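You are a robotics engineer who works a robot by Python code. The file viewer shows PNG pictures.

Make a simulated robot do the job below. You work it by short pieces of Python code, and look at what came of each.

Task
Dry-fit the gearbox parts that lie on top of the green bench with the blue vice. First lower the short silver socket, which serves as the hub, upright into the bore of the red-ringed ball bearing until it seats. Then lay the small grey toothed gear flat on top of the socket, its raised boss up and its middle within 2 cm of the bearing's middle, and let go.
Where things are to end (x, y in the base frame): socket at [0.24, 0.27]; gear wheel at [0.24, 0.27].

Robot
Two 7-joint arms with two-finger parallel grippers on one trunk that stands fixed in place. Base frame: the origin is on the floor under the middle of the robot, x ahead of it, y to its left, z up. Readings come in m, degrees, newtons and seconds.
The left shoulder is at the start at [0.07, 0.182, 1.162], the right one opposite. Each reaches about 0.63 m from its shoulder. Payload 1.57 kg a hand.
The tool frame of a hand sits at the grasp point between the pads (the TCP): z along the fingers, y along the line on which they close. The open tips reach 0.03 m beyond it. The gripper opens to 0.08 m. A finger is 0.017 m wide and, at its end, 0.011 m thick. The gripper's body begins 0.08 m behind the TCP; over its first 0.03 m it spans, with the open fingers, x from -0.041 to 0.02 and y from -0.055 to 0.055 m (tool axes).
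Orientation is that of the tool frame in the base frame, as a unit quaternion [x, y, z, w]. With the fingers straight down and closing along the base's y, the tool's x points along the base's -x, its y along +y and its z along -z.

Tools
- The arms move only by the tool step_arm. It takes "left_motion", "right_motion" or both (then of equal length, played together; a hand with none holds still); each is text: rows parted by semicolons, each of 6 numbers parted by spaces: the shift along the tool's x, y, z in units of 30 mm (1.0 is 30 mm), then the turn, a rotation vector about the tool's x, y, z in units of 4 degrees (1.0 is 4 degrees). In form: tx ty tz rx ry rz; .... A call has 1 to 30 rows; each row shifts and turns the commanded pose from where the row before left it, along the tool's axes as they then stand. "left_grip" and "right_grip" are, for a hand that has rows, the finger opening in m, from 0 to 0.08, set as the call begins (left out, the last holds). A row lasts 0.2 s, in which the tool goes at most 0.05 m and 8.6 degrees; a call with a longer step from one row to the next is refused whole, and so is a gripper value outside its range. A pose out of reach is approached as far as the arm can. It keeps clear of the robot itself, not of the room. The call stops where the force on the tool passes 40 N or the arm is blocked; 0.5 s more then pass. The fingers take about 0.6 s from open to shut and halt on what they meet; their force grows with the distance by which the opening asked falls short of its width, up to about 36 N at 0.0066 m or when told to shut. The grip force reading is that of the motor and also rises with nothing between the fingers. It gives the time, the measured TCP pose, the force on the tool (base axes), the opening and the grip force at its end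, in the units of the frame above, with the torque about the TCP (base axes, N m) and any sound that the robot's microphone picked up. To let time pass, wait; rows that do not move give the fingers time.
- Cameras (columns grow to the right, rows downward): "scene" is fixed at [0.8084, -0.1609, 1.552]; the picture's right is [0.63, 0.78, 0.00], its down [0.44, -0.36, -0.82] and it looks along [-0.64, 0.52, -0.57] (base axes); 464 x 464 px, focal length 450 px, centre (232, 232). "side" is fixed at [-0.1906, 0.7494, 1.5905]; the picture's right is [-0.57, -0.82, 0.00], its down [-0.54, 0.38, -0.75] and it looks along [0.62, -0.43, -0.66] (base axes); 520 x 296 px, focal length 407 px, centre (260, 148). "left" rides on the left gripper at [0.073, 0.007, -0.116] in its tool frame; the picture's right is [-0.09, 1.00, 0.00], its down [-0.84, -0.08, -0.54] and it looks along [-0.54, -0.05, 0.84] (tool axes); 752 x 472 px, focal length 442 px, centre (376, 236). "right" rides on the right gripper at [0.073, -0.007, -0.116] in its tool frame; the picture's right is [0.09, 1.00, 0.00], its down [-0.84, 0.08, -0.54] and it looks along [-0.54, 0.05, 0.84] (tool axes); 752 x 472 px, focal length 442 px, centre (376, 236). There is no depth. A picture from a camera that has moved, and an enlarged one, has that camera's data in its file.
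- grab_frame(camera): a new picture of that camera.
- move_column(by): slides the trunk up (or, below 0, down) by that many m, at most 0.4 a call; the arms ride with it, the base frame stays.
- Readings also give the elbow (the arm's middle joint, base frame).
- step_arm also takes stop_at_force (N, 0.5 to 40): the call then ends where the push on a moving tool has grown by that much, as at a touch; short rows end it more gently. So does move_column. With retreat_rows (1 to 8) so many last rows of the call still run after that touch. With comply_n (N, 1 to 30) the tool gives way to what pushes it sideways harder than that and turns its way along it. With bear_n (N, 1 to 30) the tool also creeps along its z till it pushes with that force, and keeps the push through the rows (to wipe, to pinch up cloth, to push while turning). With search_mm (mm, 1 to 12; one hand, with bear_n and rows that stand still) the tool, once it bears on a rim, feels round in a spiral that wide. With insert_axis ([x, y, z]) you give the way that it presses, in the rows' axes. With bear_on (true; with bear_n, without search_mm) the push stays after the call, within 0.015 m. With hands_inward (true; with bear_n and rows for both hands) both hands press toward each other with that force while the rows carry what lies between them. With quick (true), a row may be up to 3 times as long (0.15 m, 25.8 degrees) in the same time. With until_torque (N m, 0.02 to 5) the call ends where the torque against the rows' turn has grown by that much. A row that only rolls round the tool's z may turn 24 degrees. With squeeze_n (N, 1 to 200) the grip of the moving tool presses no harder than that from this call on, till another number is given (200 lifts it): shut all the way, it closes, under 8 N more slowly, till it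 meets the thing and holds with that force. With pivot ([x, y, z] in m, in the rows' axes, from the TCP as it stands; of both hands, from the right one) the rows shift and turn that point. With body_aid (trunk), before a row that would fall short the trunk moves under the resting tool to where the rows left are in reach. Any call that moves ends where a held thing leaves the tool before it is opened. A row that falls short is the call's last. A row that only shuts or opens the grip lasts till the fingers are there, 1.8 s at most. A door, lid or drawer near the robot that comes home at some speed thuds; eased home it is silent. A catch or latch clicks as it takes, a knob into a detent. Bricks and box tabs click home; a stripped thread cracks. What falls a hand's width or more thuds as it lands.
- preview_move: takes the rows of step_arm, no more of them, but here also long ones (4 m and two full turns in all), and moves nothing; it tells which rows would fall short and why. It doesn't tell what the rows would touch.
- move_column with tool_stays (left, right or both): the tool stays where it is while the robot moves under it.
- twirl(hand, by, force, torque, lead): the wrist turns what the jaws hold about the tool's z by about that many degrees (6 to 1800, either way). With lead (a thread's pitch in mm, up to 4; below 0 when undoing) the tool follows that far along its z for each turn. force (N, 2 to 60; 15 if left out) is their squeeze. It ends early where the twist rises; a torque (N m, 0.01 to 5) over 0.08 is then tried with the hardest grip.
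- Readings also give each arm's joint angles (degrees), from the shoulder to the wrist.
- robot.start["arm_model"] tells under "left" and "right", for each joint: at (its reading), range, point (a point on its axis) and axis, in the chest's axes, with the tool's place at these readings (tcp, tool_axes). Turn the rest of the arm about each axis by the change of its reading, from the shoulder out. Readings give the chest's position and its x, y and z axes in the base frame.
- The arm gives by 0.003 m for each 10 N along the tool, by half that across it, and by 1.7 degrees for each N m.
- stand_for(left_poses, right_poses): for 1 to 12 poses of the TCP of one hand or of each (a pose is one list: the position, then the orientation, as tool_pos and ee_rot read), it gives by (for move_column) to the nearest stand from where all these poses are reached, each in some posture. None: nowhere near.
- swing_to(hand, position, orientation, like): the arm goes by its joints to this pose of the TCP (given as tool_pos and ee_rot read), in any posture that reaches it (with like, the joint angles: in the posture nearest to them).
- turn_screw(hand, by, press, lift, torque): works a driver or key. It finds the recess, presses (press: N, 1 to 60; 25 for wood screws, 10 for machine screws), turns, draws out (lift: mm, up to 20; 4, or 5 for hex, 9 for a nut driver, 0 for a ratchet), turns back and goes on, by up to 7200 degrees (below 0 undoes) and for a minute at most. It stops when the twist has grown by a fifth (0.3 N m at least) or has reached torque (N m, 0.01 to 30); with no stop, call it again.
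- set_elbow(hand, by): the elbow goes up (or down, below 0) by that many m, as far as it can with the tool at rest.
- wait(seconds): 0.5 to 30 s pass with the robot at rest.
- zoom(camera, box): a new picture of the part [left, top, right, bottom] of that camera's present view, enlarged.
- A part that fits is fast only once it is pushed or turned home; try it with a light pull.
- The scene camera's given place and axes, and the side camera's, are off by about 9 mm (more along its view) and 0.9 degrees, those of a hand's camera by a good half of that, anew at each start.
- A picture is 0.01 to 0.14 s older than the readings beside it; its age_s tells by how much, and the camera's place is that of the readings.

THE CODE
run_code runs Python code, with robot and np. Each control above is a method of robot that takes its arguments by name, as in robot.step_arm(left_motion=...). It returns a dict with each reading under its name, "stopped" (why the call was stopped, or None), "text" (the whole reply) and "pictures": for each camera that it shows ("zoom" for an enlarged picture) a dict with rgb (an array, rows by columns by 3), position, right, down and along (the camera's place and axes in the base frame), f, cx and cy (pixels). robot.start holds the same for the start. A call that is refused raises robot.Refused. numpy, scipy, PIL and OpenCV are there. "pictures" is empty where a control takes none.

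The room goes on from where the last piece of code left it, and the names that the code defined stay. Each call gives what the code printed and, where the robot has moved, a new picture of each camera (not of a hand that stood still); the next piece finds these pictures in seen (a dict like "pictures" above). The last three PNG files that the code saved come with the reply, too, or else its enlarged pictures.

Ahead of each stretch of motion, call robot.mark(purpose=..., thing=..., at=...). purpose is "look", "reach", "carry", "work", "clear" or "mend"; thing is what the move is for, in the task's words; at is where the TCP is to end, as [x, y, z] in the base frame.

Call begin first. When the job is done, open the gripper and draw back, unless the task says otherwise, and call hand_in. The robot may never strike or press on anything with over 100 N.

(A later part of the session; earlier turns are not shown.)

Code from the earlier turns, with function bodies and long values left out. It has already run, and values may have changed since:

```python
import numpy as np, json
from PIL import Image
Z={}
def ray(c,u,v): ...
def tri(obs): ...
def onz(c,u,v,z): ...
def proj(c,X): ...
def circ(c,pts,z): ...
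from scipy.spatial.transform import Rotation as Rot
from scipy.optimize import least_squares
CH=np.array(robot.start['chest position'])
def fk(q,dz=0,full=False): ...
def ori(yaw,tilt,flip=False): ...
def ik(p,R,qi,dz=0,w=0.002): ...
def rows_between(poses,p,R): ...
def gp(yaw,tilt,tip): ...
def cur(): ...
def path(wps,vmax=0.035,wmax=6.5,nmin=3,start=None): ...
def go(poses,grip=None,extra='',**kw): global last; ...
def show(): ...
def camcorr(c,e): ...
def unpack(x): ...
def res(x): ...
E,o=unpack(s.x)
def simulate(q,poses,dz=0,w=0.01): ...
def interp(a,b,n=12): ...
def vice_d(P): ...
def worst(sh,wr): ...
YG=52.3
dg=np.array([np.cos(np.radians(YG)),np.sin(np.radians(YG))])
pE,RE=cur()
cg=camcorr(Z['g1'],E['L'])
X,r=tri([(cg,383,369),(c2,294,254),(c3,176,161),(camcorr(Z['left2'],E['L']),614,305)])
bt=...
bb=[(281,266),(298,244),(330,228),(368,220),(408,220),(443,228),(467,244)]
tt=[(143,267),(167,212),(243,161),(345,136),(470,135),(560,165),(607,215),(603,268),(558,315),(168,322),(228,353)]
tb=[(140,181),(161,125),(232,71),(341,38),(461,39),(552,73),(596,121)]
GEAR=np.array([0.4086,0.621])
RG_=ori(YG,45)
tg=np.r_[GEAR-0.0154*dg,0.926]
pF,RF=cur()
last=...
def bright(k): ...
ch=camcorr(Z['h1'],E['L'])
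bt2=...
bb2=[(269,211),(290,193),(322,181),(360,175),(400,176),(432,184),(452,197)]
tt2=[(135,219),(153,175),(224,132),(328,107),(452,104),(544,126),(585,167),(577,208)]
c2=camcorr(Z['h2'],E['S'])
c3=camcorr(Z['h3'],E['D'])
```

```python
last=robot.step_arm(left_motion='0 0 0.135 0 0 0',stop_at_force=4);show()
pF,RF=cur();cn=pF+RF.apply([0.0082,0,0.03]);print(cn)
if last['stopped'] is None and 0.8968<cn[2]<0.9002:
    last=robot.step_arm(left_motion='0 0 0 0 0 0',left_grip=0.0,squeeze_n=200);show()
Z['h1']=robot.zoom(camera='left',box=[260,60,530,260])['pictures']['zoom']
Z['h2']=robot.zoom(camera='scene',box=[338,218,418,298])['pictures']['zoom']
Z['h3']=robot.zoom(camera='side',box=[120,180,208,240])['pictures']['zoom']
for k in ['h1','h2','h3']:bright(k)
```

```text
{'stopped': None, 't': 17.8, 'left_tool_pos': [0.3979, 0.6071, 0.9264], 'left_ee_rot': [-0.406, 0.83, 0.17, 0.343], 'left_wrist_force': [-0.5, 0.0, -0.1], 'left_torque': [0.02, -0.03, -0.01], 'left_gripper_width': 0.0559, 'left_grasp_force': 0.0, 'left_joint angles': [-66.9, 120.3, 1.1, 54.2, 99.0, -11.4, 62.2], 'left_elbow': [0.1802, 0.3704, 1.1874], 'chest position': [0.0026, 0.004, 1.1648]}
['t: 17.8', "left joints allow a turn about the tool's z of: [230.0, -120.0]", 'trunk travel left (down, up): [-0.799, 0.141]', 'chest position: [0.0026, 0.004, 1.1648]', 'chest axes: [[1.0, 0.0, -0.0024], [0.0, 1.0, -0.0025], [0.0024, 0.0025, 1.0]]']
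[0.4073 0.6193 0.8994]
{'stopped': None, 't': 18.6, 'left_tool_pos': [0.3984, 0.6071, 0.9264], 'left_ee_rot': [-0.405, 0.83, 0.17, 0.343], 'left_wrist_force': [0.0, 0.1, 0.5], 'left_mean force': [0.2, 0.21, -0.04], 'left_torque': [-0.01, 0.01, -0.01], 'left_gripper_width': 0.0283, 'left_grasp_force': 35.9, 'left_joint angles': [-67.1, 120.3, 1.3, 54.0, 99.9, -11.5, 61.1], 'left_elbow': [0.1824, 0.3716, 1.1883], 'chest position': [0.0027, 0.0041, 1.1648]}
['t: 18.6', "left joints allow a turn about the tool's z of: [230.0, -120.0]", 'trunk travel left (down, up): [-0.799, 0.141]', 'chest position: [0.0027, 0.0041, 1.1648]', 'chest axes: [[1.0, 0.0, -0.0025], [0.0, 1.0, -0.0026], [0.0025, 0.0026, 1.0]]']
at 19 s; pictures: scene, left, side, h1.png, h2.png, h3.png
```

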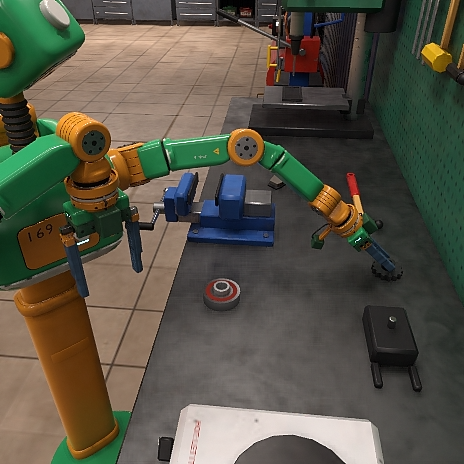

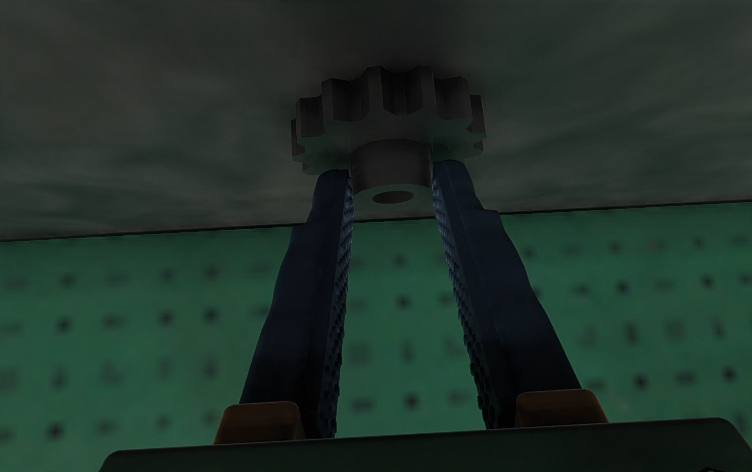

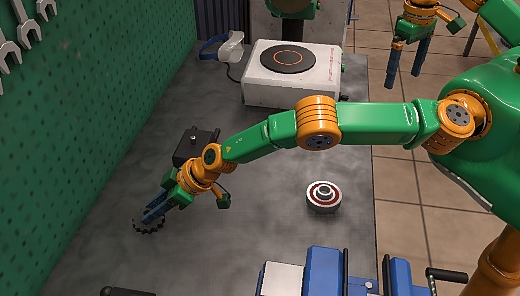

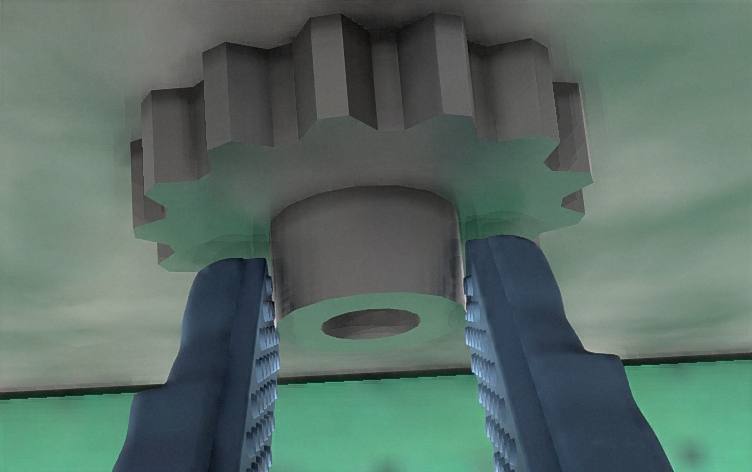

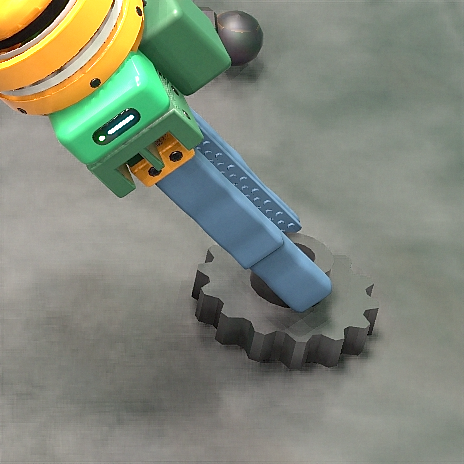

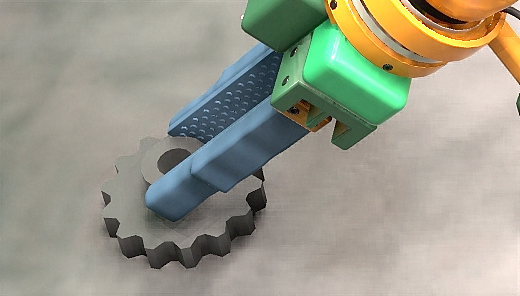

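```python
pG,RG2=cur();qG=np.array(last['left_joint angles'])
ch=camcorr(Z['h1'],E['L'])
tt3=[(136,231),(155,186),(228,144),(333,117),(456,114),(548,137),(590,177),(581,218)]
for z in [0.894,0.895,0.896]:print(z,circ(ch,tt3,z)[:2])
gc=np.r_[circ(ch,tt3,0.895)[0],0.8805]
goff=RG2.inv().apply(gc-pG);print('gear bottom middle in tool',goff)
def gpose(yaw,P):
    R=Rot.from_euler('z',yaw-YG,degrees=True)*RG2;return (np.array(P)-R.apply(goff),R)
BEAR=np.array([0.237,0.2705])
for dz in [0,0.1,0.12]:
 for yp in [-15,-25,-35,-45]:
  st=(pG+[0,0,dz+0.0],RG2)
  wps=[gpose(30,[0.385,0.50,0.985]),gpose((30+yp)/2-5,[0.32,0.36,0.975]),gpose(yp,[*BEAR,0.945])]
  ps=path(wps,start=st)+[gpose(yp,[*BEAR,0.916])]
  sim=simulate(qG,ps,dz)
  q,e,pts=sim[-1]
  print(dz,yp,np.round(q),round(max(s_[1] for s_ in sim),3),pts[3],'wrist',pts[5],round(vice_d(pts[5]),3),'worst',min(min(worst(s_[2][1],s_[2][5])) for s_ in sim),'cam',round(min(vice_d(p+R.apply([0.073,0.007,-0.116])) for p,R in ps),3))
```

```text
0.894 (array([0.4108, 0.6251]), np.float64(0.06982457848546234))
0.895 (array([0.4093, 0.6232]), np.float64(0.06873731560281614))
0.896 (array([0.4079, 0.6214]), np.float64(0.06765005272021432))
gear bottom middle in tool [0.0187 0.0011 0.0462]
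0 -15 [  42.  137. -104.  141.   35.   17.   32.] 0.024 [-0.0314  0.3454  1.2687] wrist [0.0747 0.3519 1.096 ] 0.085 worst 0.003 cam 0.079
0 -25 [ 42. 138. -99. 141.  14.  17.  49.] 0.011 [-0.0309  0.3442  1.2711] wrist [0.0856 0.3547 1.1055] 0.096 worst 0.002 cam 0.068
0 -35 [ 32. 136. -91. 138.  17.  24.  43.] 0.001 [-0.0067  0.3491  1.283 ] wrist [0.0986 0.3657 1.1104] 0.101 worst 0.004 cam 0.063
0 -45 [ 17. 133. -81. 130.  24.  35.  34.] 0.001 [0.0351 0.3554 1.2929] wrist [0.1172 0.3883 1.1104] 0.1 worst 0.0 cam 0.061
0.1 -15 [  56.  111. -133.  135.  -68.  -27.  124.] 0.003 [0.0097 0.3916 1.2858] wrist [0.0745 0.3127 1.1105] 0.113 worst 0.075 cam 0.079
0.1 -25 [  81.  125. -141.  129.  -44.    4.   89.] 0.002 [-0.046   0.3681  1.2635] wrist [0.0843 0.3402 1.1106] 0.105 worst 0.074 cam 0.068
0.1 -35 [  79.  121. -135.  123.  -30.   15.   73.] 0.002 [-0.0299  0.3772  1.267 ] wrist [0.0987 0.3657 1.1106] 0.101 worst 0.073 cam 0.063
0.1 -45 [  71.  114. -127.  116.  -21.   24.   62.] 0.003 [-0.0035  0.3884  1.2735] wrist [0.1173 0.3882 1.1106] 0.1 worst 0.073 cam 0.061
0.12 -15 [  19.   99. -106.  131.  -71.  -42.  132.] 0.004 [0.0604 0.4009 1.2925] wrist [0.0744 0.3126 1.1104] 0.112 worst 0.09 cam 0.079
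0.12 -25 [  39.  103. -119.  125.  -90.  -28.  145.] 0.003 [0.042  0.3988 1.3   ] wrist [0.0842 0.3403 1.1104] 0.105 worst 0.089 cam 0.068
0.12 -35 [  89.  121. -144.  119.  -38.   16.   77.] 0.003 [-0.0308  0.3762  1.2677] wrist [0.0996 0.3658 1.1127] 0.103 worst 0.089 cam 0.063
0.12 -45 [  92.  117. -143.  112.  -37.   27.   73.] 0.003 [-0.0164  0.3825  1.263 ] wrist [0.1172 0.3882 1.1106] 0.1 worst 0.088 cam 0.061
at 19 s; pictures: none, as the robot has not moved
```

```python
robot.mark(purpose='carry',thing='small grey toothed gear',at=[float(pG[0]),float(pG[1]),float(pG[2]+0.1)])
last=robot.move_column(by=0.1);show()
Z['i1']=robot.zoom(camera='left',box=[260,60,530,260])['pictures']['zoom']
bright('i1')
pH,RH=cur()
for yp in [-15,-25,-35,-45]:
  wps=[gpose(30,[0.385,0.50,0.985]),gpose((30+yp)/2-5,[0.32,0.36,0.975]),gpose(yp,[*BEAR,0.945])]
  ps=path(wps)+[gpose(yp,[*BEAR,0.914]),gpose(yp,[*BEAR,0.99])]
  print(yp,len(ps),robot.preview_move(left_motion=rows_between(ps,pH,RH))['text'])
```

```text
{'stopped': None, 't': 20.4, 'left_tool_pos': [0.3995, 0.6072, 1.0256], 'left_ee_rot': [-0.406, 0.83, 0.171, 0.341], 'left_wrist_force': [-0.1, -0.4, -0.6], 'left_torque': [0.01, 0.0, -0.04], 'left_gripper_width': 0.0, 'left_grasp_force': 28.1, 'left_joint angles': [-65.6, 120.2, 0.6, 54.4, 101.2, -12.0, 59.5], 'left_elbow': [0.1786, 0.3716, 1.2821], 'chest position': [0.0033, 0.0031, 1.2607]}
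['t: 20.4', 'trunk travel left (down, up): [-0.899, 0.041]', 'chest position: [0.0033, 0.0031, 1.2607]', 'chest axes: [[1.0, 0.0, -0.0027], [0.0, 1.0, -0.0026], [0.0027, 0.0026, 1.0]]']
-15 16 left hand would fall short: row 16 (row 16: joint 4 at its end (1 is at the shoulder); short by 0.038 m and 0.0 degrees; the last pose is in reach with the trunk moved by -0.2 m; with body_aid the robot looks for a place from which the rows are in reach)
-25 16 every row is in reach
-35 18 every row is in reach
-45 20 every row is in reach
at 20 s; pictures: scene, right, left, side, i1.png
```

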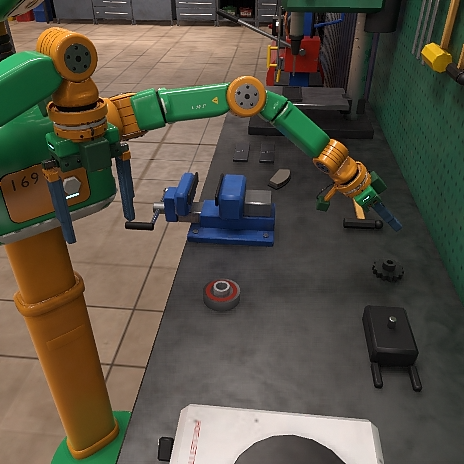

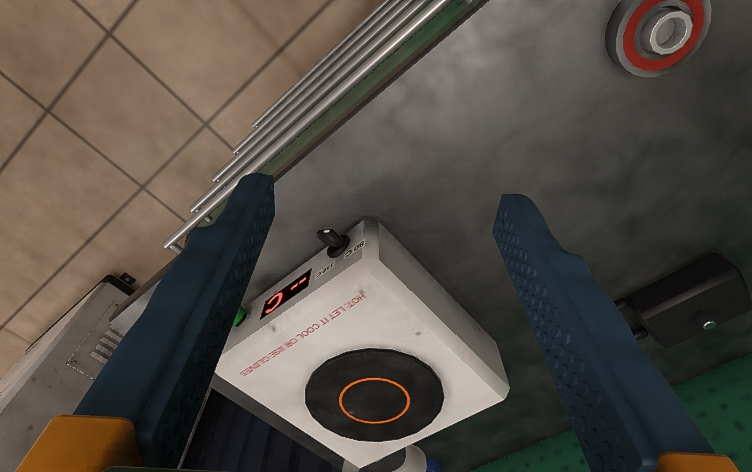

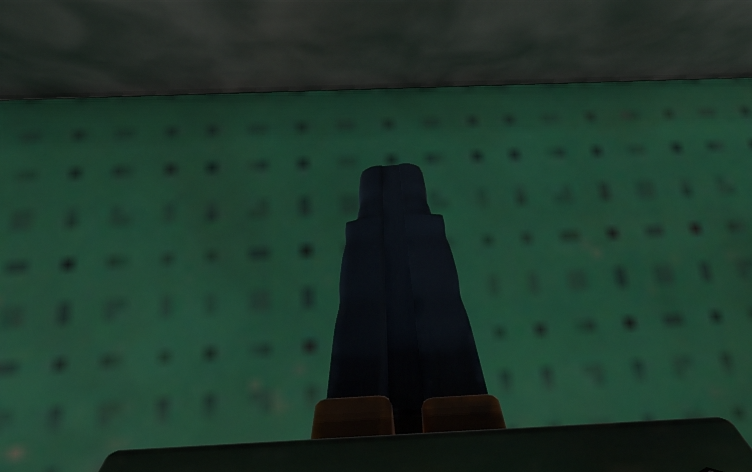

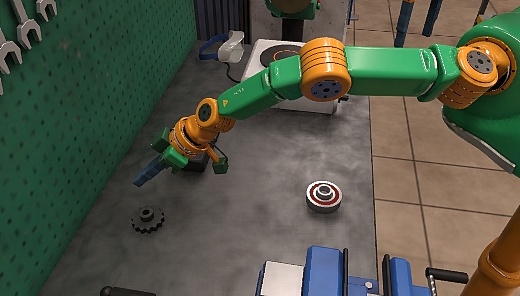

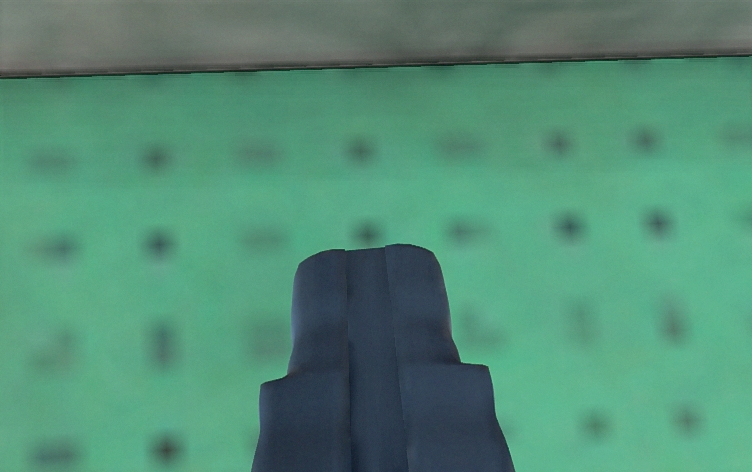

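```python
print(last['text'])
Z['j2']=robot.zoom(camera='scene',box=[338,218,418,298])['pictures']['zoom']
Z['j3']=robot.zoom(camera='side',box=[120,180,208,240])['pictures']['zoom']
Z['j4']=robot.zoom(camera='scene',box=[345,175,425,255])['pictures']['zoom']
for k in ['j2','j3','j4']:bright(k)
```

```text
t: 20.4
left_tool_pos: [0.3995, 0.6072, 1.0256]
left_ee_rot: [-0.406, 0.83, 0.171, 0.341]
left_wrist_force: [-0.1, -0.4, -0.6]
left_torque: [0.01, 0.0, -0.04]
left_gripper_width: 0.0
left_grasp_force: 28.1
left_joint angles: [-65.6, 120.2, 0.6, 54.4, 101.2, -12.0, 59.5]
left_elbow: [0.1786, 0.3716, 1.2821]
right_tool_pos: [0.2791, 0.0216, 1.2189]
right_ee_rot: [0.0, 1.0, -0.001, -0.001]
right_wrist_force: [-0.3, 0.2, 0.2]
right_torque: [-0.01, 0.03, -0.02]
right_gripper_width: 0.0798
right_grasp_force: 0.1
right_joint angles: [114.0, 2.1, -71.3, 87.6, -65.5, 109.0, -86.4]
right_elbow: [0.2684, -0.1685, 1.3525]
trunk travel left (down, up): [-0.899, 0.041]
chest position: [0.0033, 0.0031, 1.2607]
chest axes: [[1.0, 0.0, -0.0027], [0.0, 1.0, -0.0026], [0.0027, 0.0026, 1.0]]
at 20 s; pictures: j2.png, j3.png, j4.png
```

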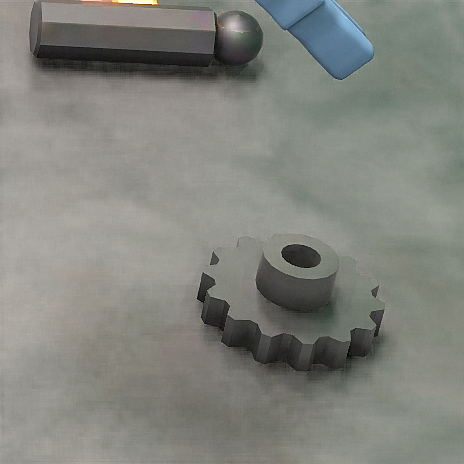

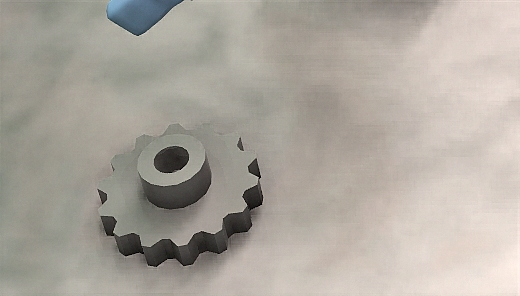

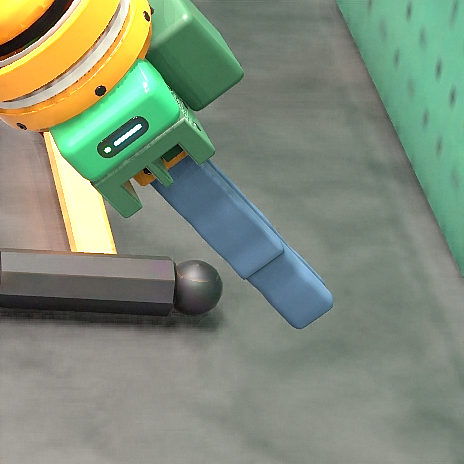

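```python
Xo=tri([(camcorr(Z['g2'],E['S']),294,254),(camcorr(Z['g3'],E['D']),176,161)])[0]
Xn=tri([(camcorr(Z['j2'],E['S']),301,256),(camcorr(Z['j3'],E['D']),171,159)])[0]
print(Xo,Xn,Xn-Xo)
# sizes from the far cameras
c2=camcorr(Z['j2'],E['S']);c3=camcorr(Z['j3'],E['D'])
print('boss scene',circ(c2,[(264,254),(280,236),(301,234),(326,243),(339,262),(328,277),(305,280),(277,272)],0.911)[:2])
print('boss side',circ(c3,[(138,160),(150,141),(175,134),(197,141),(205,157),(193,178),(168,186),(146,178)],0.911)[:2])
print('teeth side',circ(c3,[(97,193),(101,214),(117,234),(145,246),(183,245),(219,234),(246,213),(257,184),(254,158),(238,135),(174,124),(139,137),(113,160)],0.895))
print('teeth first left view',circ(camcorr(Z['left2'],E['L']),[(381,325),(393,268),(437,205),(510,146),(604,112),(680,115),(728,152),(408,380),(458,411),(522,412)],0.895)[:2])
tb3=[(131,141),(156,93),(217,46),(326,15),(447,14),(538,43),(578,84)]
bt3=[(276,327),(300,308),(338,296),(380,292),(422,294),(452,302),(466,312),(412,346),(362,352),(312,349)]
cnG=pG+RG2.apply([0.0082,0,0.03]);print('corner',cnG)
for z in [0.893,0.894,0.895,0.896]:
    c,D,_=circ(ch,tt3,z);ahead=(c-cnG[:2])@dg
    from scipy.optimize import brentq
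    zb=brentq(lambda t:(circ(ch,tb3,t)[0]-c)@dg,0.87,0.89);zt=brentq(lambda t:(circ(ch,bt3,t)[0]-c)@dg,0.90,0.92)
    print(z,'D',round(D,4),'axis ahead',round(ahead,4),'bottom',round(zb,4),'top',round(zt,4),'boss D',round(circ(ch,bt3,zt)[1],4),'overlap',round(zt-cnG[2]-ahead,4))
```

```text
[0.408  0.6203 0.9117] [0.4104 0.6216 0.9115] [ 0.0024  0.0013 -0.0001]
boss scene (array([0.4099, 0.6202]), np.float64(0.029260816370440465))
boss side (array([0.4119, 0.6222]), np.float64(0.029038175626741203))
teeth side (array([0.4114, 0.6221]), np.float64(0.06972883601375203), array([ 0.0003, -0.0003, -0.0004, -0.0003, -0.0005,  0.0009,  0.0014,
       -0.0005, -0.0012, -0.0002,  0.0005,  0.0005, -0.0002]))
teeth first left view (array([0.4086, 0.6194]), np.float64(0.06866017983107596))
corner [0.4078 0.6194 0.8994]
0.893 D 0.0709 axis ahead 0.0088 bottom 0.8787 top 0.9094 boss D 0.0297 overlap 0.0012
0.894 D 0.0698 axis ahead 0.0064 bottom 0.8799 top 0.9101 boss D 0.0292 overlap 0.0043
0.895 D 0.0687 axis ahead 0.004 bottom 0.8812 top 0.9109 boss D 0.0287 overlap 0.0075
0.896 D 0.0677 axis ahead 0.0016 bottom 0.8824 top 0.9116 boss D 0.0283 overlap 0.0106
at 20 s; pictures: none, as the robot has not moved
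```

```python
GEAR=np.array([0.4132,0.6264])
pH,RH=cur();cvec=RH.apply([0.0082,0,0.03])
tg=np.r_[GEAR+0.002*dg-cvec[:2],pH[2]]
robot.mark(purpose='mend',thing='small grey toothed gear',at=[float(tg[0]),float(tg[1]),0.922])
go(path([(tg,RH)],nmin=3),grip=0.046)
print(cur()[0]-tg)
if last['stopped'] is None and last['left_gripper_width']>0.044:
    last=robot.move_column(by=-0.095);show()
pI,RI=cur();print('corner',pI+RI.apply([0.0082,0,0.03]))
Z['k1']=robot.zoom(camera='left',box=[260,60,530,260])['pictures']['zoom']
Z['k2']=robot.zoom(camera='scene',box=[338,218,418,298])['pictures']['zoom']
Z['k3']=robot.zoom(camera='side',box=[120,180,208,240])['pictures']['zoom']
for k in ['k1','k2','k3']:bright(k)
```

```text
{'stopped': None, 't': 21.2, 'left_tool_pos': [0.3985, 0.6076, 1.0283], 'left_ee_rot': [-0.407, 0.829, 0.172, 0.343], 'left_wrist_force': [0.1, -0.8, -0.7], 'left_torque': [-0.03, 0.0, -0.02], 'left_gripper_width': 0.0461, 'left_grasp_force': 0.0, 'left_joint angles': [-65.3, 120.2, 0.3, 54.4, 100.9, -12.0, 59.7], 'left_elbow': [0.1785, 0.3687, 1.2839], 'chest position': [0.0031, 0.003, 1.2607]}
['t: 21.2', 'left hand out of reach, approached as far as the arm can: row 2 (row 2: joint 1 at its end (1 is at the shoulder); short by 0.006 m and 0.0 degrees)', "left joints allow a turn about the tool's z of: [230.0, -120.0]", 'trunk travel left (down, up): [-0.899, 0.041]', 'chest position: [0.0031, 0.003, 1.2607]', 'chest axes: [[1.0, 0.0, -0.0024], [0.0, 1.0, -0.0026], [0.0024, 0.0026, 1.0]]']
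[-0.0067 -0.0081  0.0027]
{'stopped': None, 't': 22.8, 'left_tool_pos': [0.3975, 0.6075, 0.9319], 'left_ee_rot': [-0.406, 0.829, 0.171, 0.345], 'left_wrist_force': [0.3, 0.2, -1.3], 'left_torque': [0.01, -0.03, -0.04], 'left_gripper_width': 0.0461, 'left_grasp_force': 0.1, 'left_joint angles': [-66.3, 120.6, 0.3, 53.9, 102.0, -11.3, 59.6], 'left_elbow': [0.1802, 0.3692, 1.1892], 'chest position': [0.0029, 0.0023, 1.1675]}
['t: 22.8', 'trunk travel left (down, up): [-0.804, 0.136]', 'chest position: [0.0029, 0.0023, 1.1675]', 'chest axes: [[1.0, 0.0, -0.0021], [0.0, 1.0, -0.0024], [0.0021, 0.0024, 1.0]]']
corner [0.4069 0.6199 0.905 ]
at 23 s; pictures: scene, right, left, side, k1.png, k2.png, k3.png
```

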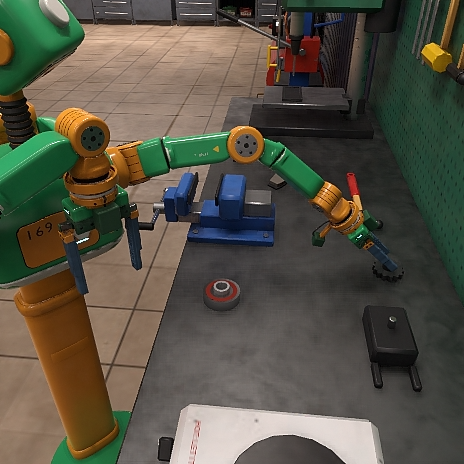

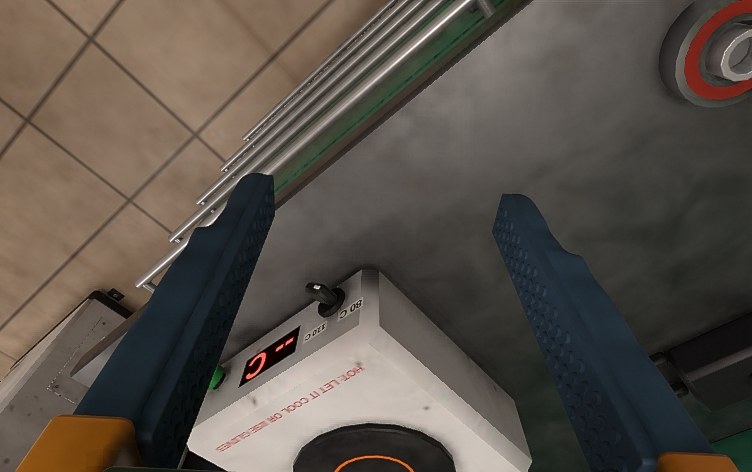

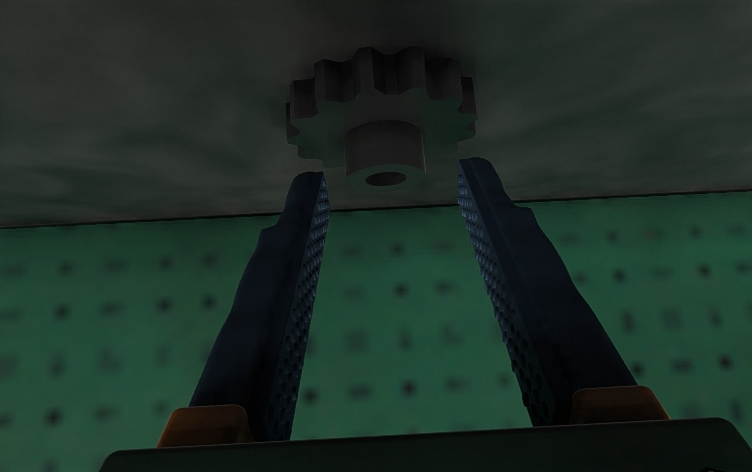

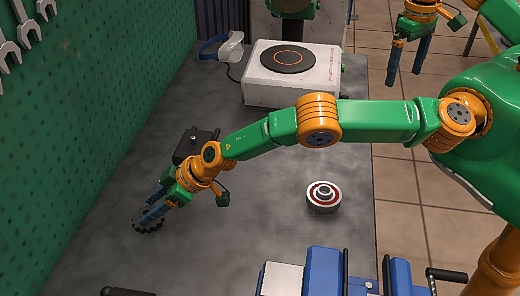

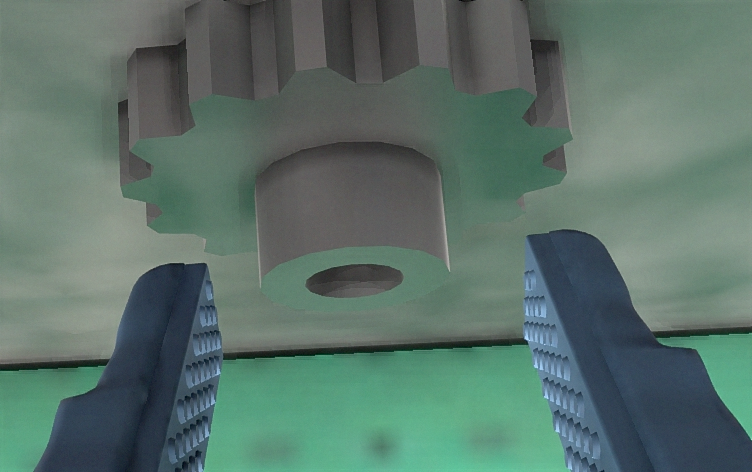

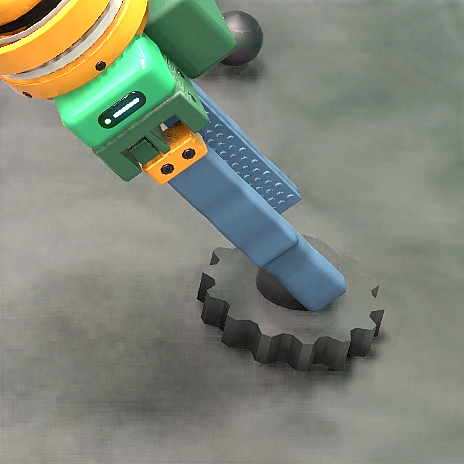

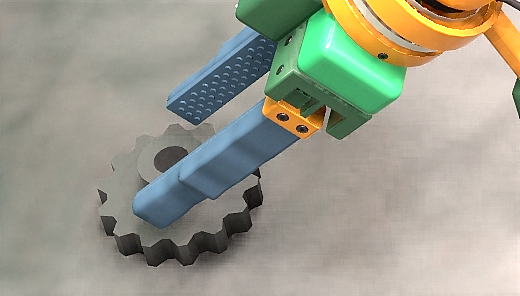

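```python
qI=np.array(last['left_joint angles']);dzI=last['chest position'][2]-CH[2]
ck=camcorr(Z['k1'],E['L'])
tt4=[(123,190),(138,143),(202,97),(311,69),(433,67),(527,91),(570,132),(563,178)]
for z in [0.893,0.894,0.895]:print(z,circ(ck,tt4,z)[:2])
def ik_e(p,R,qi,dz,ez):
    Rm=R.as_matrix()
    def f(q):
        pp,RR,pts=fk(q,dz,True)
        return np.r_[(pp-p)*100,Rot.from_matrix(RR@Rm.T).as_rotvec()*20,(pts[3][2]-ez)*10,(q-qi)*0.0005]
    s=least_squares(f,qi);return s.x,fk(s.x,dz,True)
pm=fk(qI,dzI)[0];bias=pI-pm;print(bias)
tgt=np.r_[GEAR+0.002*dg-cvec[:2],0.922]
q=qI.copy()
for ez in np.arange(1.19,1.07,-0.01):
    q,(pp,RR,pts)=ik_e(pI-bias,RI,q,dzI,ez)
    q2,(pp2,RR2,pts2)=ik_e(tgt-bias,RI,q,dzI,ez-0.005)
    print(round(ez,3),np.round(q),pts[3],round(vice_d(pts[3]),3),'|',np.round(q2),pts2[3],round(vice_d(pts2[3]),3))
print(robot.preview_move(left_motion=rows_between([(tgt,RI)],pI,RI))['text'])
```

```text
0.893 (array([0.4155, 0.627 ]), np.float64(0.07123244186431335))
0.894 (array([0.4142, 0.6253]), np.float64(0.07025168815204642))
0.895 (array([0.4128, 0.6236]), np.float64(0.06927093443978148))
[ 0.0009  0.002  -0.0035]
1.19 [-66. 119.   3.  54.  99. -13.  60.] [0.1779 0.3714 1.19  ] 0.196 | [-78. 127.  -6.  42. 167. -10.  10.] [0.2015 0.3573 1.1716] 0.197
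1.18 [-69. 113.  19.  54.  85. -20.  61.] [0.1635 0.3799 1.1801] 0.18 | [-78. 125.  -0.  42. 150. -10.  21.] [0.1972 0.3605 1.1706] 0.193
1.17 [-76. 109.  35.  54.  77. -25.  58.] [0.1539 0.3845 1.1701] 0.166 | [-81. 118.  20.  42. 112. -16.  42.] [0.1826 0.37   1.1646] 0.177
1.16 [-85. 106.  53.  54.  71. -29.  56.] [0.1469 0.3872 1.1601] 0.154 | [-88. 113.  43.  42.  92. -22.  46.] [0.171  0.3761 1.1549] 0.162
1.15 [-99. 104.  74.  54.  66. -33.  53.] [0.1416 0.3885 1.1502] 0.143 | [-98. 111.  65.  42.  80. -27.  45.] [0.1635 0.379  1.1449] 0.15
1.14 [-114.  104.   96.   54.   61.  -37.   50.] [0.1378 0.3887 1.1402] 0.133 | [-109.  110.   87.   42.   71.  -32.   43.] [0.1584 0.38   1.1349] 0.139
1.13 [-127.  105.  116.   54.   56.  -40.   47.] [0.1351 0.388  1.1301] 0.123 | [-121.  110.  108.   42.   63.  -35.   40.] [0.1551 0.3795 1.1249] 0.13
1.12 [-138.  107.  134.   54.   52.  -43.   43.] [0.1336 0.3864 1.1201] 0.115 | [-130.  112.  127.   42.   56.  -39.   37.] [0.1534 0.3778 1.115 ] 0.122
1.11 [-145.  109.  148.   54.   47.  -46.   40.] [0.1331 0.384  1.1101] 0.107 | [-137.  114.  143.   42.   49.  -42.   33.] [0.1533 0.375  1.105 ] 0.116
1.1 [-150.  112.  159.   54.   43.  -48.   36.] [0.1339 0.3806 1.1   ] 0.101 | [-141.  118.  158.   42.   41.  -45.   28.] [0.1548 0.3708 1.095 ] 0.112
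1.09 [-152.  116.  169.   54.   38.  -51.   32.] [0.136  0.3762 1.09  ] 0.096 | [-143.  122.  172.   42.   33.  -48.   23.] [0.1586 0.3649 1.085 ] 0.112
1.08 [-153.  120.  178.   54.   32.  -53.   28.] [0.1397 0.3706 1.08  ] 0.095 | [-144.  128.  187.   42.   23.  -51.   16.] [0.1657 0.3563 1.0751] 0.116
left hand would fall short: row 1 (row 1: joint 1 at its end (1 is at the shoulder); short by 0.015 m and 0.0 degrees; another posture of the arm reaches the last pose; with body_aid the robot looks for a place from which the rows are in reach)
at 23 s; pictures: scene, side
```

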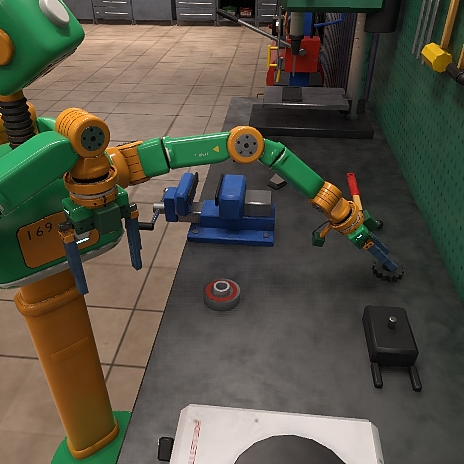

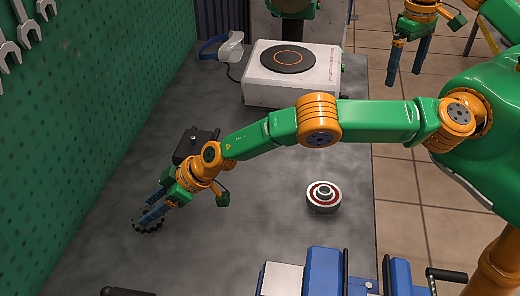

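```python
for d in [0,-0.03,-0.05,-0.06,-0.07,-0.08]:
    best=None;q=qI.copy()
    qs,e,a,pts=ik(pI-bias,RI,qI,dzI+d,0.01)
    q2,e2,a2,pts2=ik(tgt-bias,RI,qs,dzI+d,0.01)
    print(d,np.round(qs),round(e,4),'|',np.round(q2),round(e2,4),round(a2,2),pts2[3],round(vice_d(pts2[3]),3))
Z['m1']=robot.zoom(camera='scene',box=[0,140,200,340])['pictures']['zoom']
Z['m2']=robot.zoom(camera='side',box=[320,100,520,296])['pictures']['zoom']
```

```text
0 [-63. 120.  -1.  57.  95. -12.  65.] 0.0042 | [-63. 119.  -0.  57.  87. -11.  71.] 0.0183 1.14 [0.1729 0.3736 1.1948] 0.198
-0.03 [-55. 119.  -3.  58. 102. -17.  55.] 0.0001 | [-63. 120.   2.  51. 111. -16.  47.] 0.0037 0.4 [0.1772 0.3709 1.167 ] 0.177
-0.05 [-48. 119.  -5.  59. 102. -20.  52.] 0.0001 | [-59. 118.   6.  51. 109. -21.  43.] 0.0004 0.1 [0.1711 0.3733 1.1521] 0.161
-0.06 [-45. 119.  -5.  60. 103. -22.  50.] 0.0002 | [-56. 118.   4.  51. 109. -23.  42.] 0.0004 0.09 [0.1686 0.3736 1.1477] 0.156
-0.07 [-42. 119.  -6.  60. 103. -24.  48.] 0.0002 | [-53. 118.   3.  52. 109. -24.  41.] 0.0003 0.08 [0.1662 0.3736 1.1428] 0.151
-0.08 [-40. 119.  -6.  60. 104. -25.  47.] 0.0002 | [-50. 118.   2.  52. 109. -26.  40.] 0.0003 0.08 [0.164  0.3736 1.1376] 0.146
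at 23 s; pictures: 094_zoom.png, 095_zoom.png
```

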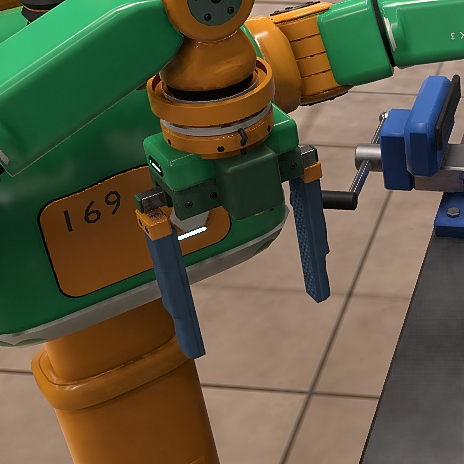

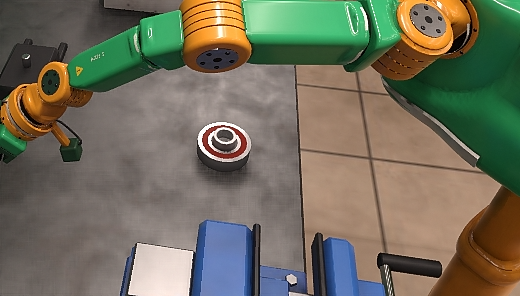

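```python
print('chest bottom edge',[onz(Z['m2'],u,v,z) for u,v in [(476,168),(386,85)] for z in (0.95,1.0)])
GEAR=np.array([0.4137,0.6254])
tgt=np.r_[GEAR+0.002*dg-cvec[:2],0.9215]
robot.mark(purpose='mend',thing='small grey toothed gear',at=[float(x) for x in tgt])
last=robot.move_column(by=-0.06,tool_stays='left');show()
pJ,RJ=cur();print('corner',pJ+RJ.apply([0.0082,0,0.03]))
zc=0.922
ps=[(np.r_[pJ[:2]+(tgt[:2]-pJ[:2])*t,pJ[2]+(0.9255-pJ[2])*t],RJ) for t in (0.25,0.6,0.9)]+[(np.r_[tgt[:2],z],RJ) for z in (0.9245,0.923,0.9217,0.9205,0.9193)]
pv=robot.preview_move(left_motion=rows_between(ps,pJ,RJ))['text'];print(pv)
if pv.startswith('every row') and last['stopped'] is None:
    go(ps,stop_at_force=3)
pJ,RJ=cur();print('corner',pJ+RJ.apply([0.0082,0,0.03]))
Z['k1']=robot.zoom(camera='left',box=[260,60,530,260])['pictures']['zoom']
Z['k2']=robot.zoom(camera='scene',box=[338,218,418,298])['pictures']['zoom']
Z['k3']=robot.zoom(camera='side',box=[120,180,208,240])['pictures']['zoom']
for k in ['k1','k2','k3']:bright(k)
```

```text
chest bottom edge [array([-0.0205,  0.0575,  0.95  ]), array([-0.0338,  0.1115,  1.    ]), array([0.1544, 0.0186, 0.95  ]), array([0.1274, 0.0757, 1.    ])]
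{'stopped': None, 't': 24.4, 'left_tool_pos': [0.3977, 0.6071, 0.9321], 'left_ee_rot': [-0.406, 0.829, 0.171, 0.344], 'left_wrist_force': [-1.4, -0.2, 0.7], 'left_torque': [0.02, -0.03, 0.02], 'left_gripper_width': 0.0461, 'left_grasp_force': 0.0, 'left_joint angles': [-44.6, 119.2, -6.2, 60.1, 102.2, -21.5, 50.7], 'left_elbow': [0.1592, 0.3739, 1.1686], 'chest position': [0.0028, 0.0018, 1.1089]}
['t: 24.4', 'trunk travel left (down, up): [-0.744, 0.196]', 'chest position: [0.0028, 0.0018, 1.1089]', 'chest axes: [[1.0, 0.0, -0.0024], [0.0, 1.0, -0.0025], [0.0024, 0.0025, 1.0]]']
corner [0.4071 0.6194 0.9051]
every row is in reach
{'stopped': None, 't': 26.4, 'left_tool_pos': [0.4057, 0.6156, 0.9213], 'left_ee_rot': [-0.406, 0.829, 0.171, 0.345], 'left_wrist_force': [0.9, 0.4, 2.1], 'left_torque': [0.04, -0.1, 0.04], 'left_gripper_width': 0.0461, 'left_grasp_force': 0.0, 'left_joint angles': [-56.3, 118.0, 4.4, 51.7, 107.9, -21.8, 43.4], 'left_elbow': [0.1712, 0.3754, 1.1505], 'chest position': [0.0025, 0.0014, 1.109]}
['t: 26.4', "left joints allow a turn about the tool's z of: [210.0, -160.0]", 'trunk travel left (down, up): [-0.744, 0.196]', 'chest position: [0.0025, 0.0014, 1.109]', 'chest axes: [[1.0, 0.0, -0.002], [0.0, 1.0, -0.0022], [0.002, 0.0022, 1.0]]']
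corner [0.4151 0.628  0.8944]
at 26 s; pictures: scene, right, left, side, k1.png, k2.png, k3.png
```

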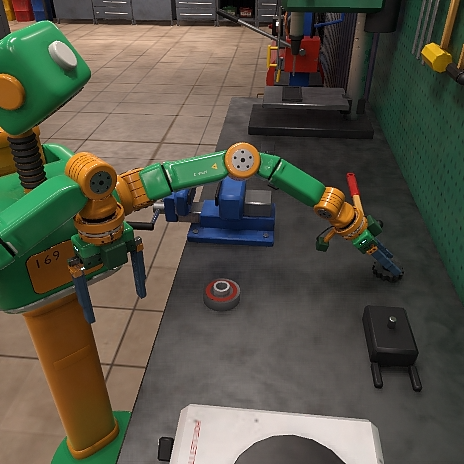

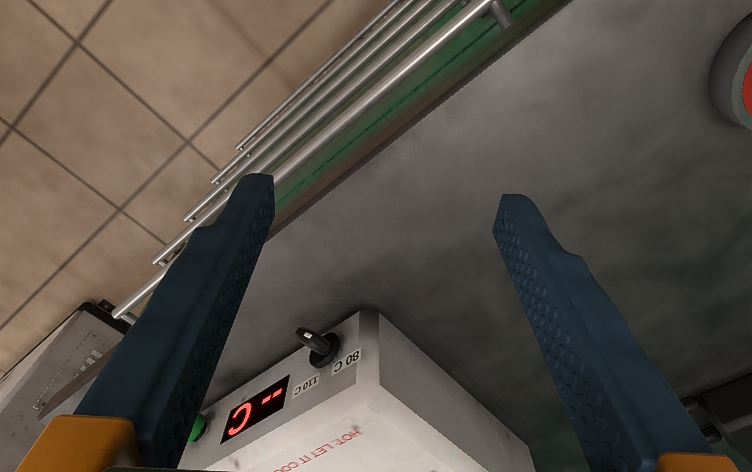

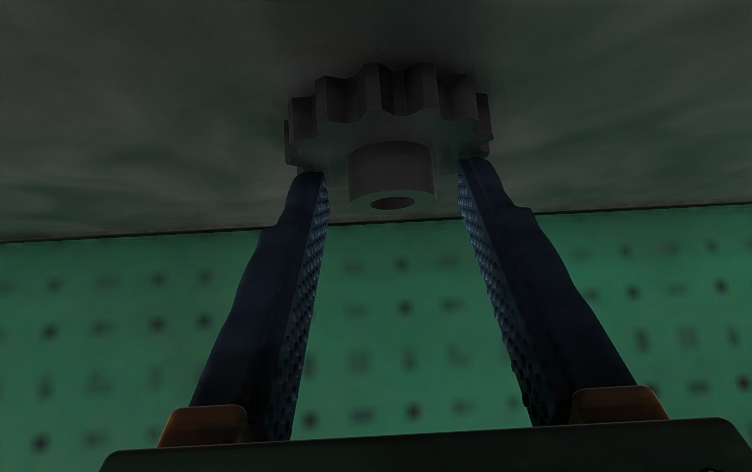

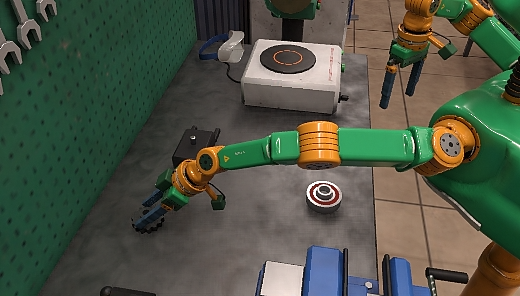

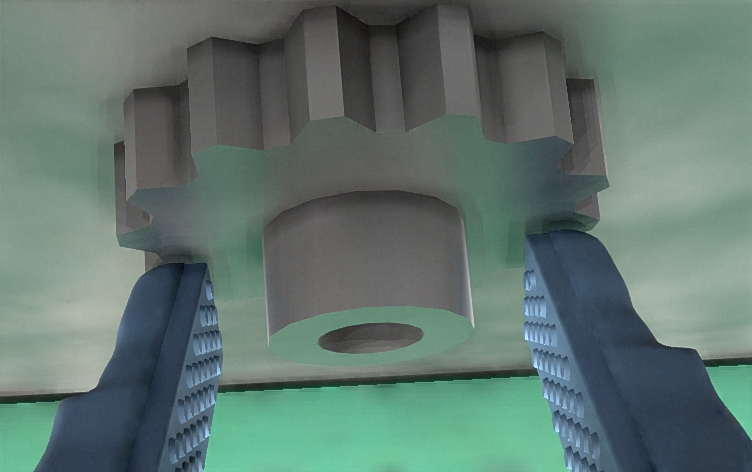

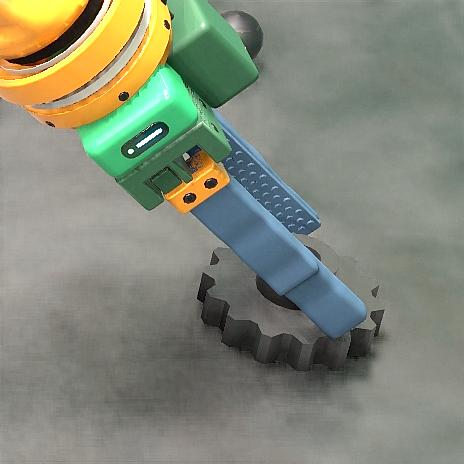

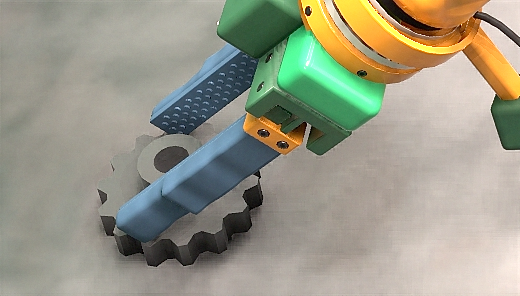

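```python
ck=camcorr(Z['k1'],E['L']);cn=pJ+RJ.apply([0.0082,0,0.03])
tt5=[(119,240),(134,193),(207,149),(326,119),(461,116),(561,139),(606,181),(595,224)]
bb5=[(264,229),(290,208),(325,196),(360,191),(400,191),(435,198),(458,210)]
for z in [0.8935,0.8944,0.895,0.896]:
    c,D,_=circ(ck,tt5,z);c2_,D2,_=circ(ck,bb5,z);print(z,c,round(D,4),round(D2,4),'axis ahead',round((c-cn[:2])@dg,4),'side',round((c-cn[:2])@[-dg[1],dg[0]],4))
```

```text
0.8935 [0.4135 0.6265] 0.0708 0.0297 axis ahead -0.0021 side 0.0004
0.8944 [0.4122 0.6248] 0.0697 0.0292 axis ahead -0.0043 side 0.0004
0.895 [0.4113 0.6236] 0.069 0.0289 axis ahead -0.0058 side 0.0004
0.896 [0.4098 0.6217] 0.0678 0.0284 axis ahead -0.0082 side 0.0004
at 26 s; pictures: none, as the robot has not moved
```

```python
last=robot.step_arm(left_motion='0 0 0 0 0 0',left_grip=0.0,squeeze_n=200);show()
pK,RK=cur()
Z['n0']=robot.zoom(camera='left',box=[260,60,530,260])['pictures']['zoom']
if 0.025<last['left_gripper_width']<0.031:
    robot.mark(purpose='carry',thing='small grey toothed gear',at=[float(pK[0]),float(pK[1]),float(pK[2]+0.02)])
    go([(pK+[0,0,h],RK) for h in (0.002,0.006,0.012,0.018,0.021)])
Z['n1']=robot.zoom(camera='left',box=[260,60,530,260])['pictures']['zoom']
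Z['n2']=robot.zoom(camera='scene',box=[338,218,418,298])['pictures']['zoom']
for k in ['n0','n1','n2']:bright(k)
```

```text
{'stopped': None, 't': 27.1, 'left_tool_pos': [0.4059, 0.6156, 0.9213], 'left_ee_rot': [-0.407, 0.828, 0.171, 0.346], 'left_wrist_force': [2.0, 0.6, 2.7], 'left_mean force': [0.31, 0.42, 2.26], 'left_torque': [0.0, 0.0, 0.03], 'left_gripper_width': 0.0283, 'left_grasp_force': 35.8, 'left_joint angles': [-56.5, 117.9, 4.8, 51.5, 108.1, -21.8, 43.1], 'left_elbow': [0.1681, 0.3724, 1.1465], 'chest position': [0.0024, 0.0013, 1.109]}
['t: 27.1', "left joints allow a turn about the tool's z of: [210.0, -160.0]", 'trunk travel left (down, up): [-0.744, 0.196]', 'chest position: [0.0024, 0.0013, 1.109]', 'chest axes: [[1.0, -0.0001, -0.002], [0.0, 1.0, -0.0021], [0.002, 0.0021, 1.0]]']
{'stopped': None, 't': 28.4, 'left_tool_pos': [0.4066, 0.6151, 0.9407], 'left_ee_rot': [-0.407, 0.828, 0.171, 0.345], 'left_wrist_force': [-0.6, 0.5, -1.2], 'left_torque': [-0.01, 0.03, -0.03], 'left_gripper_width': 0.0283, 'left_grasp_force': 35.9, 'left_joint angles': [-50.0, 117.6, 3.3, 52.9, 106.8, -25.7, 41.5], 'left_elbow': [0.1646, 0.3746, 1.1557], 'chest position': [0.0032, 0.0023, 1.1089]}
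['t: 28.4', "left joints allow a turn about the tool's z of: [210.0, -160.0]", 'trunk travel left (down, up): [-0.744, 0.196]', 'chest position: [0.0032, 0.0023, 1.1089]', 'chest axes: [[1.0, 0.0, -0.0027], [0.0, 1.0, -0.003], [0.0027, 0.003, 1.0]]']
at 28 s; pictures: scene, left, side, n0.png, n1.png, n2.png
```

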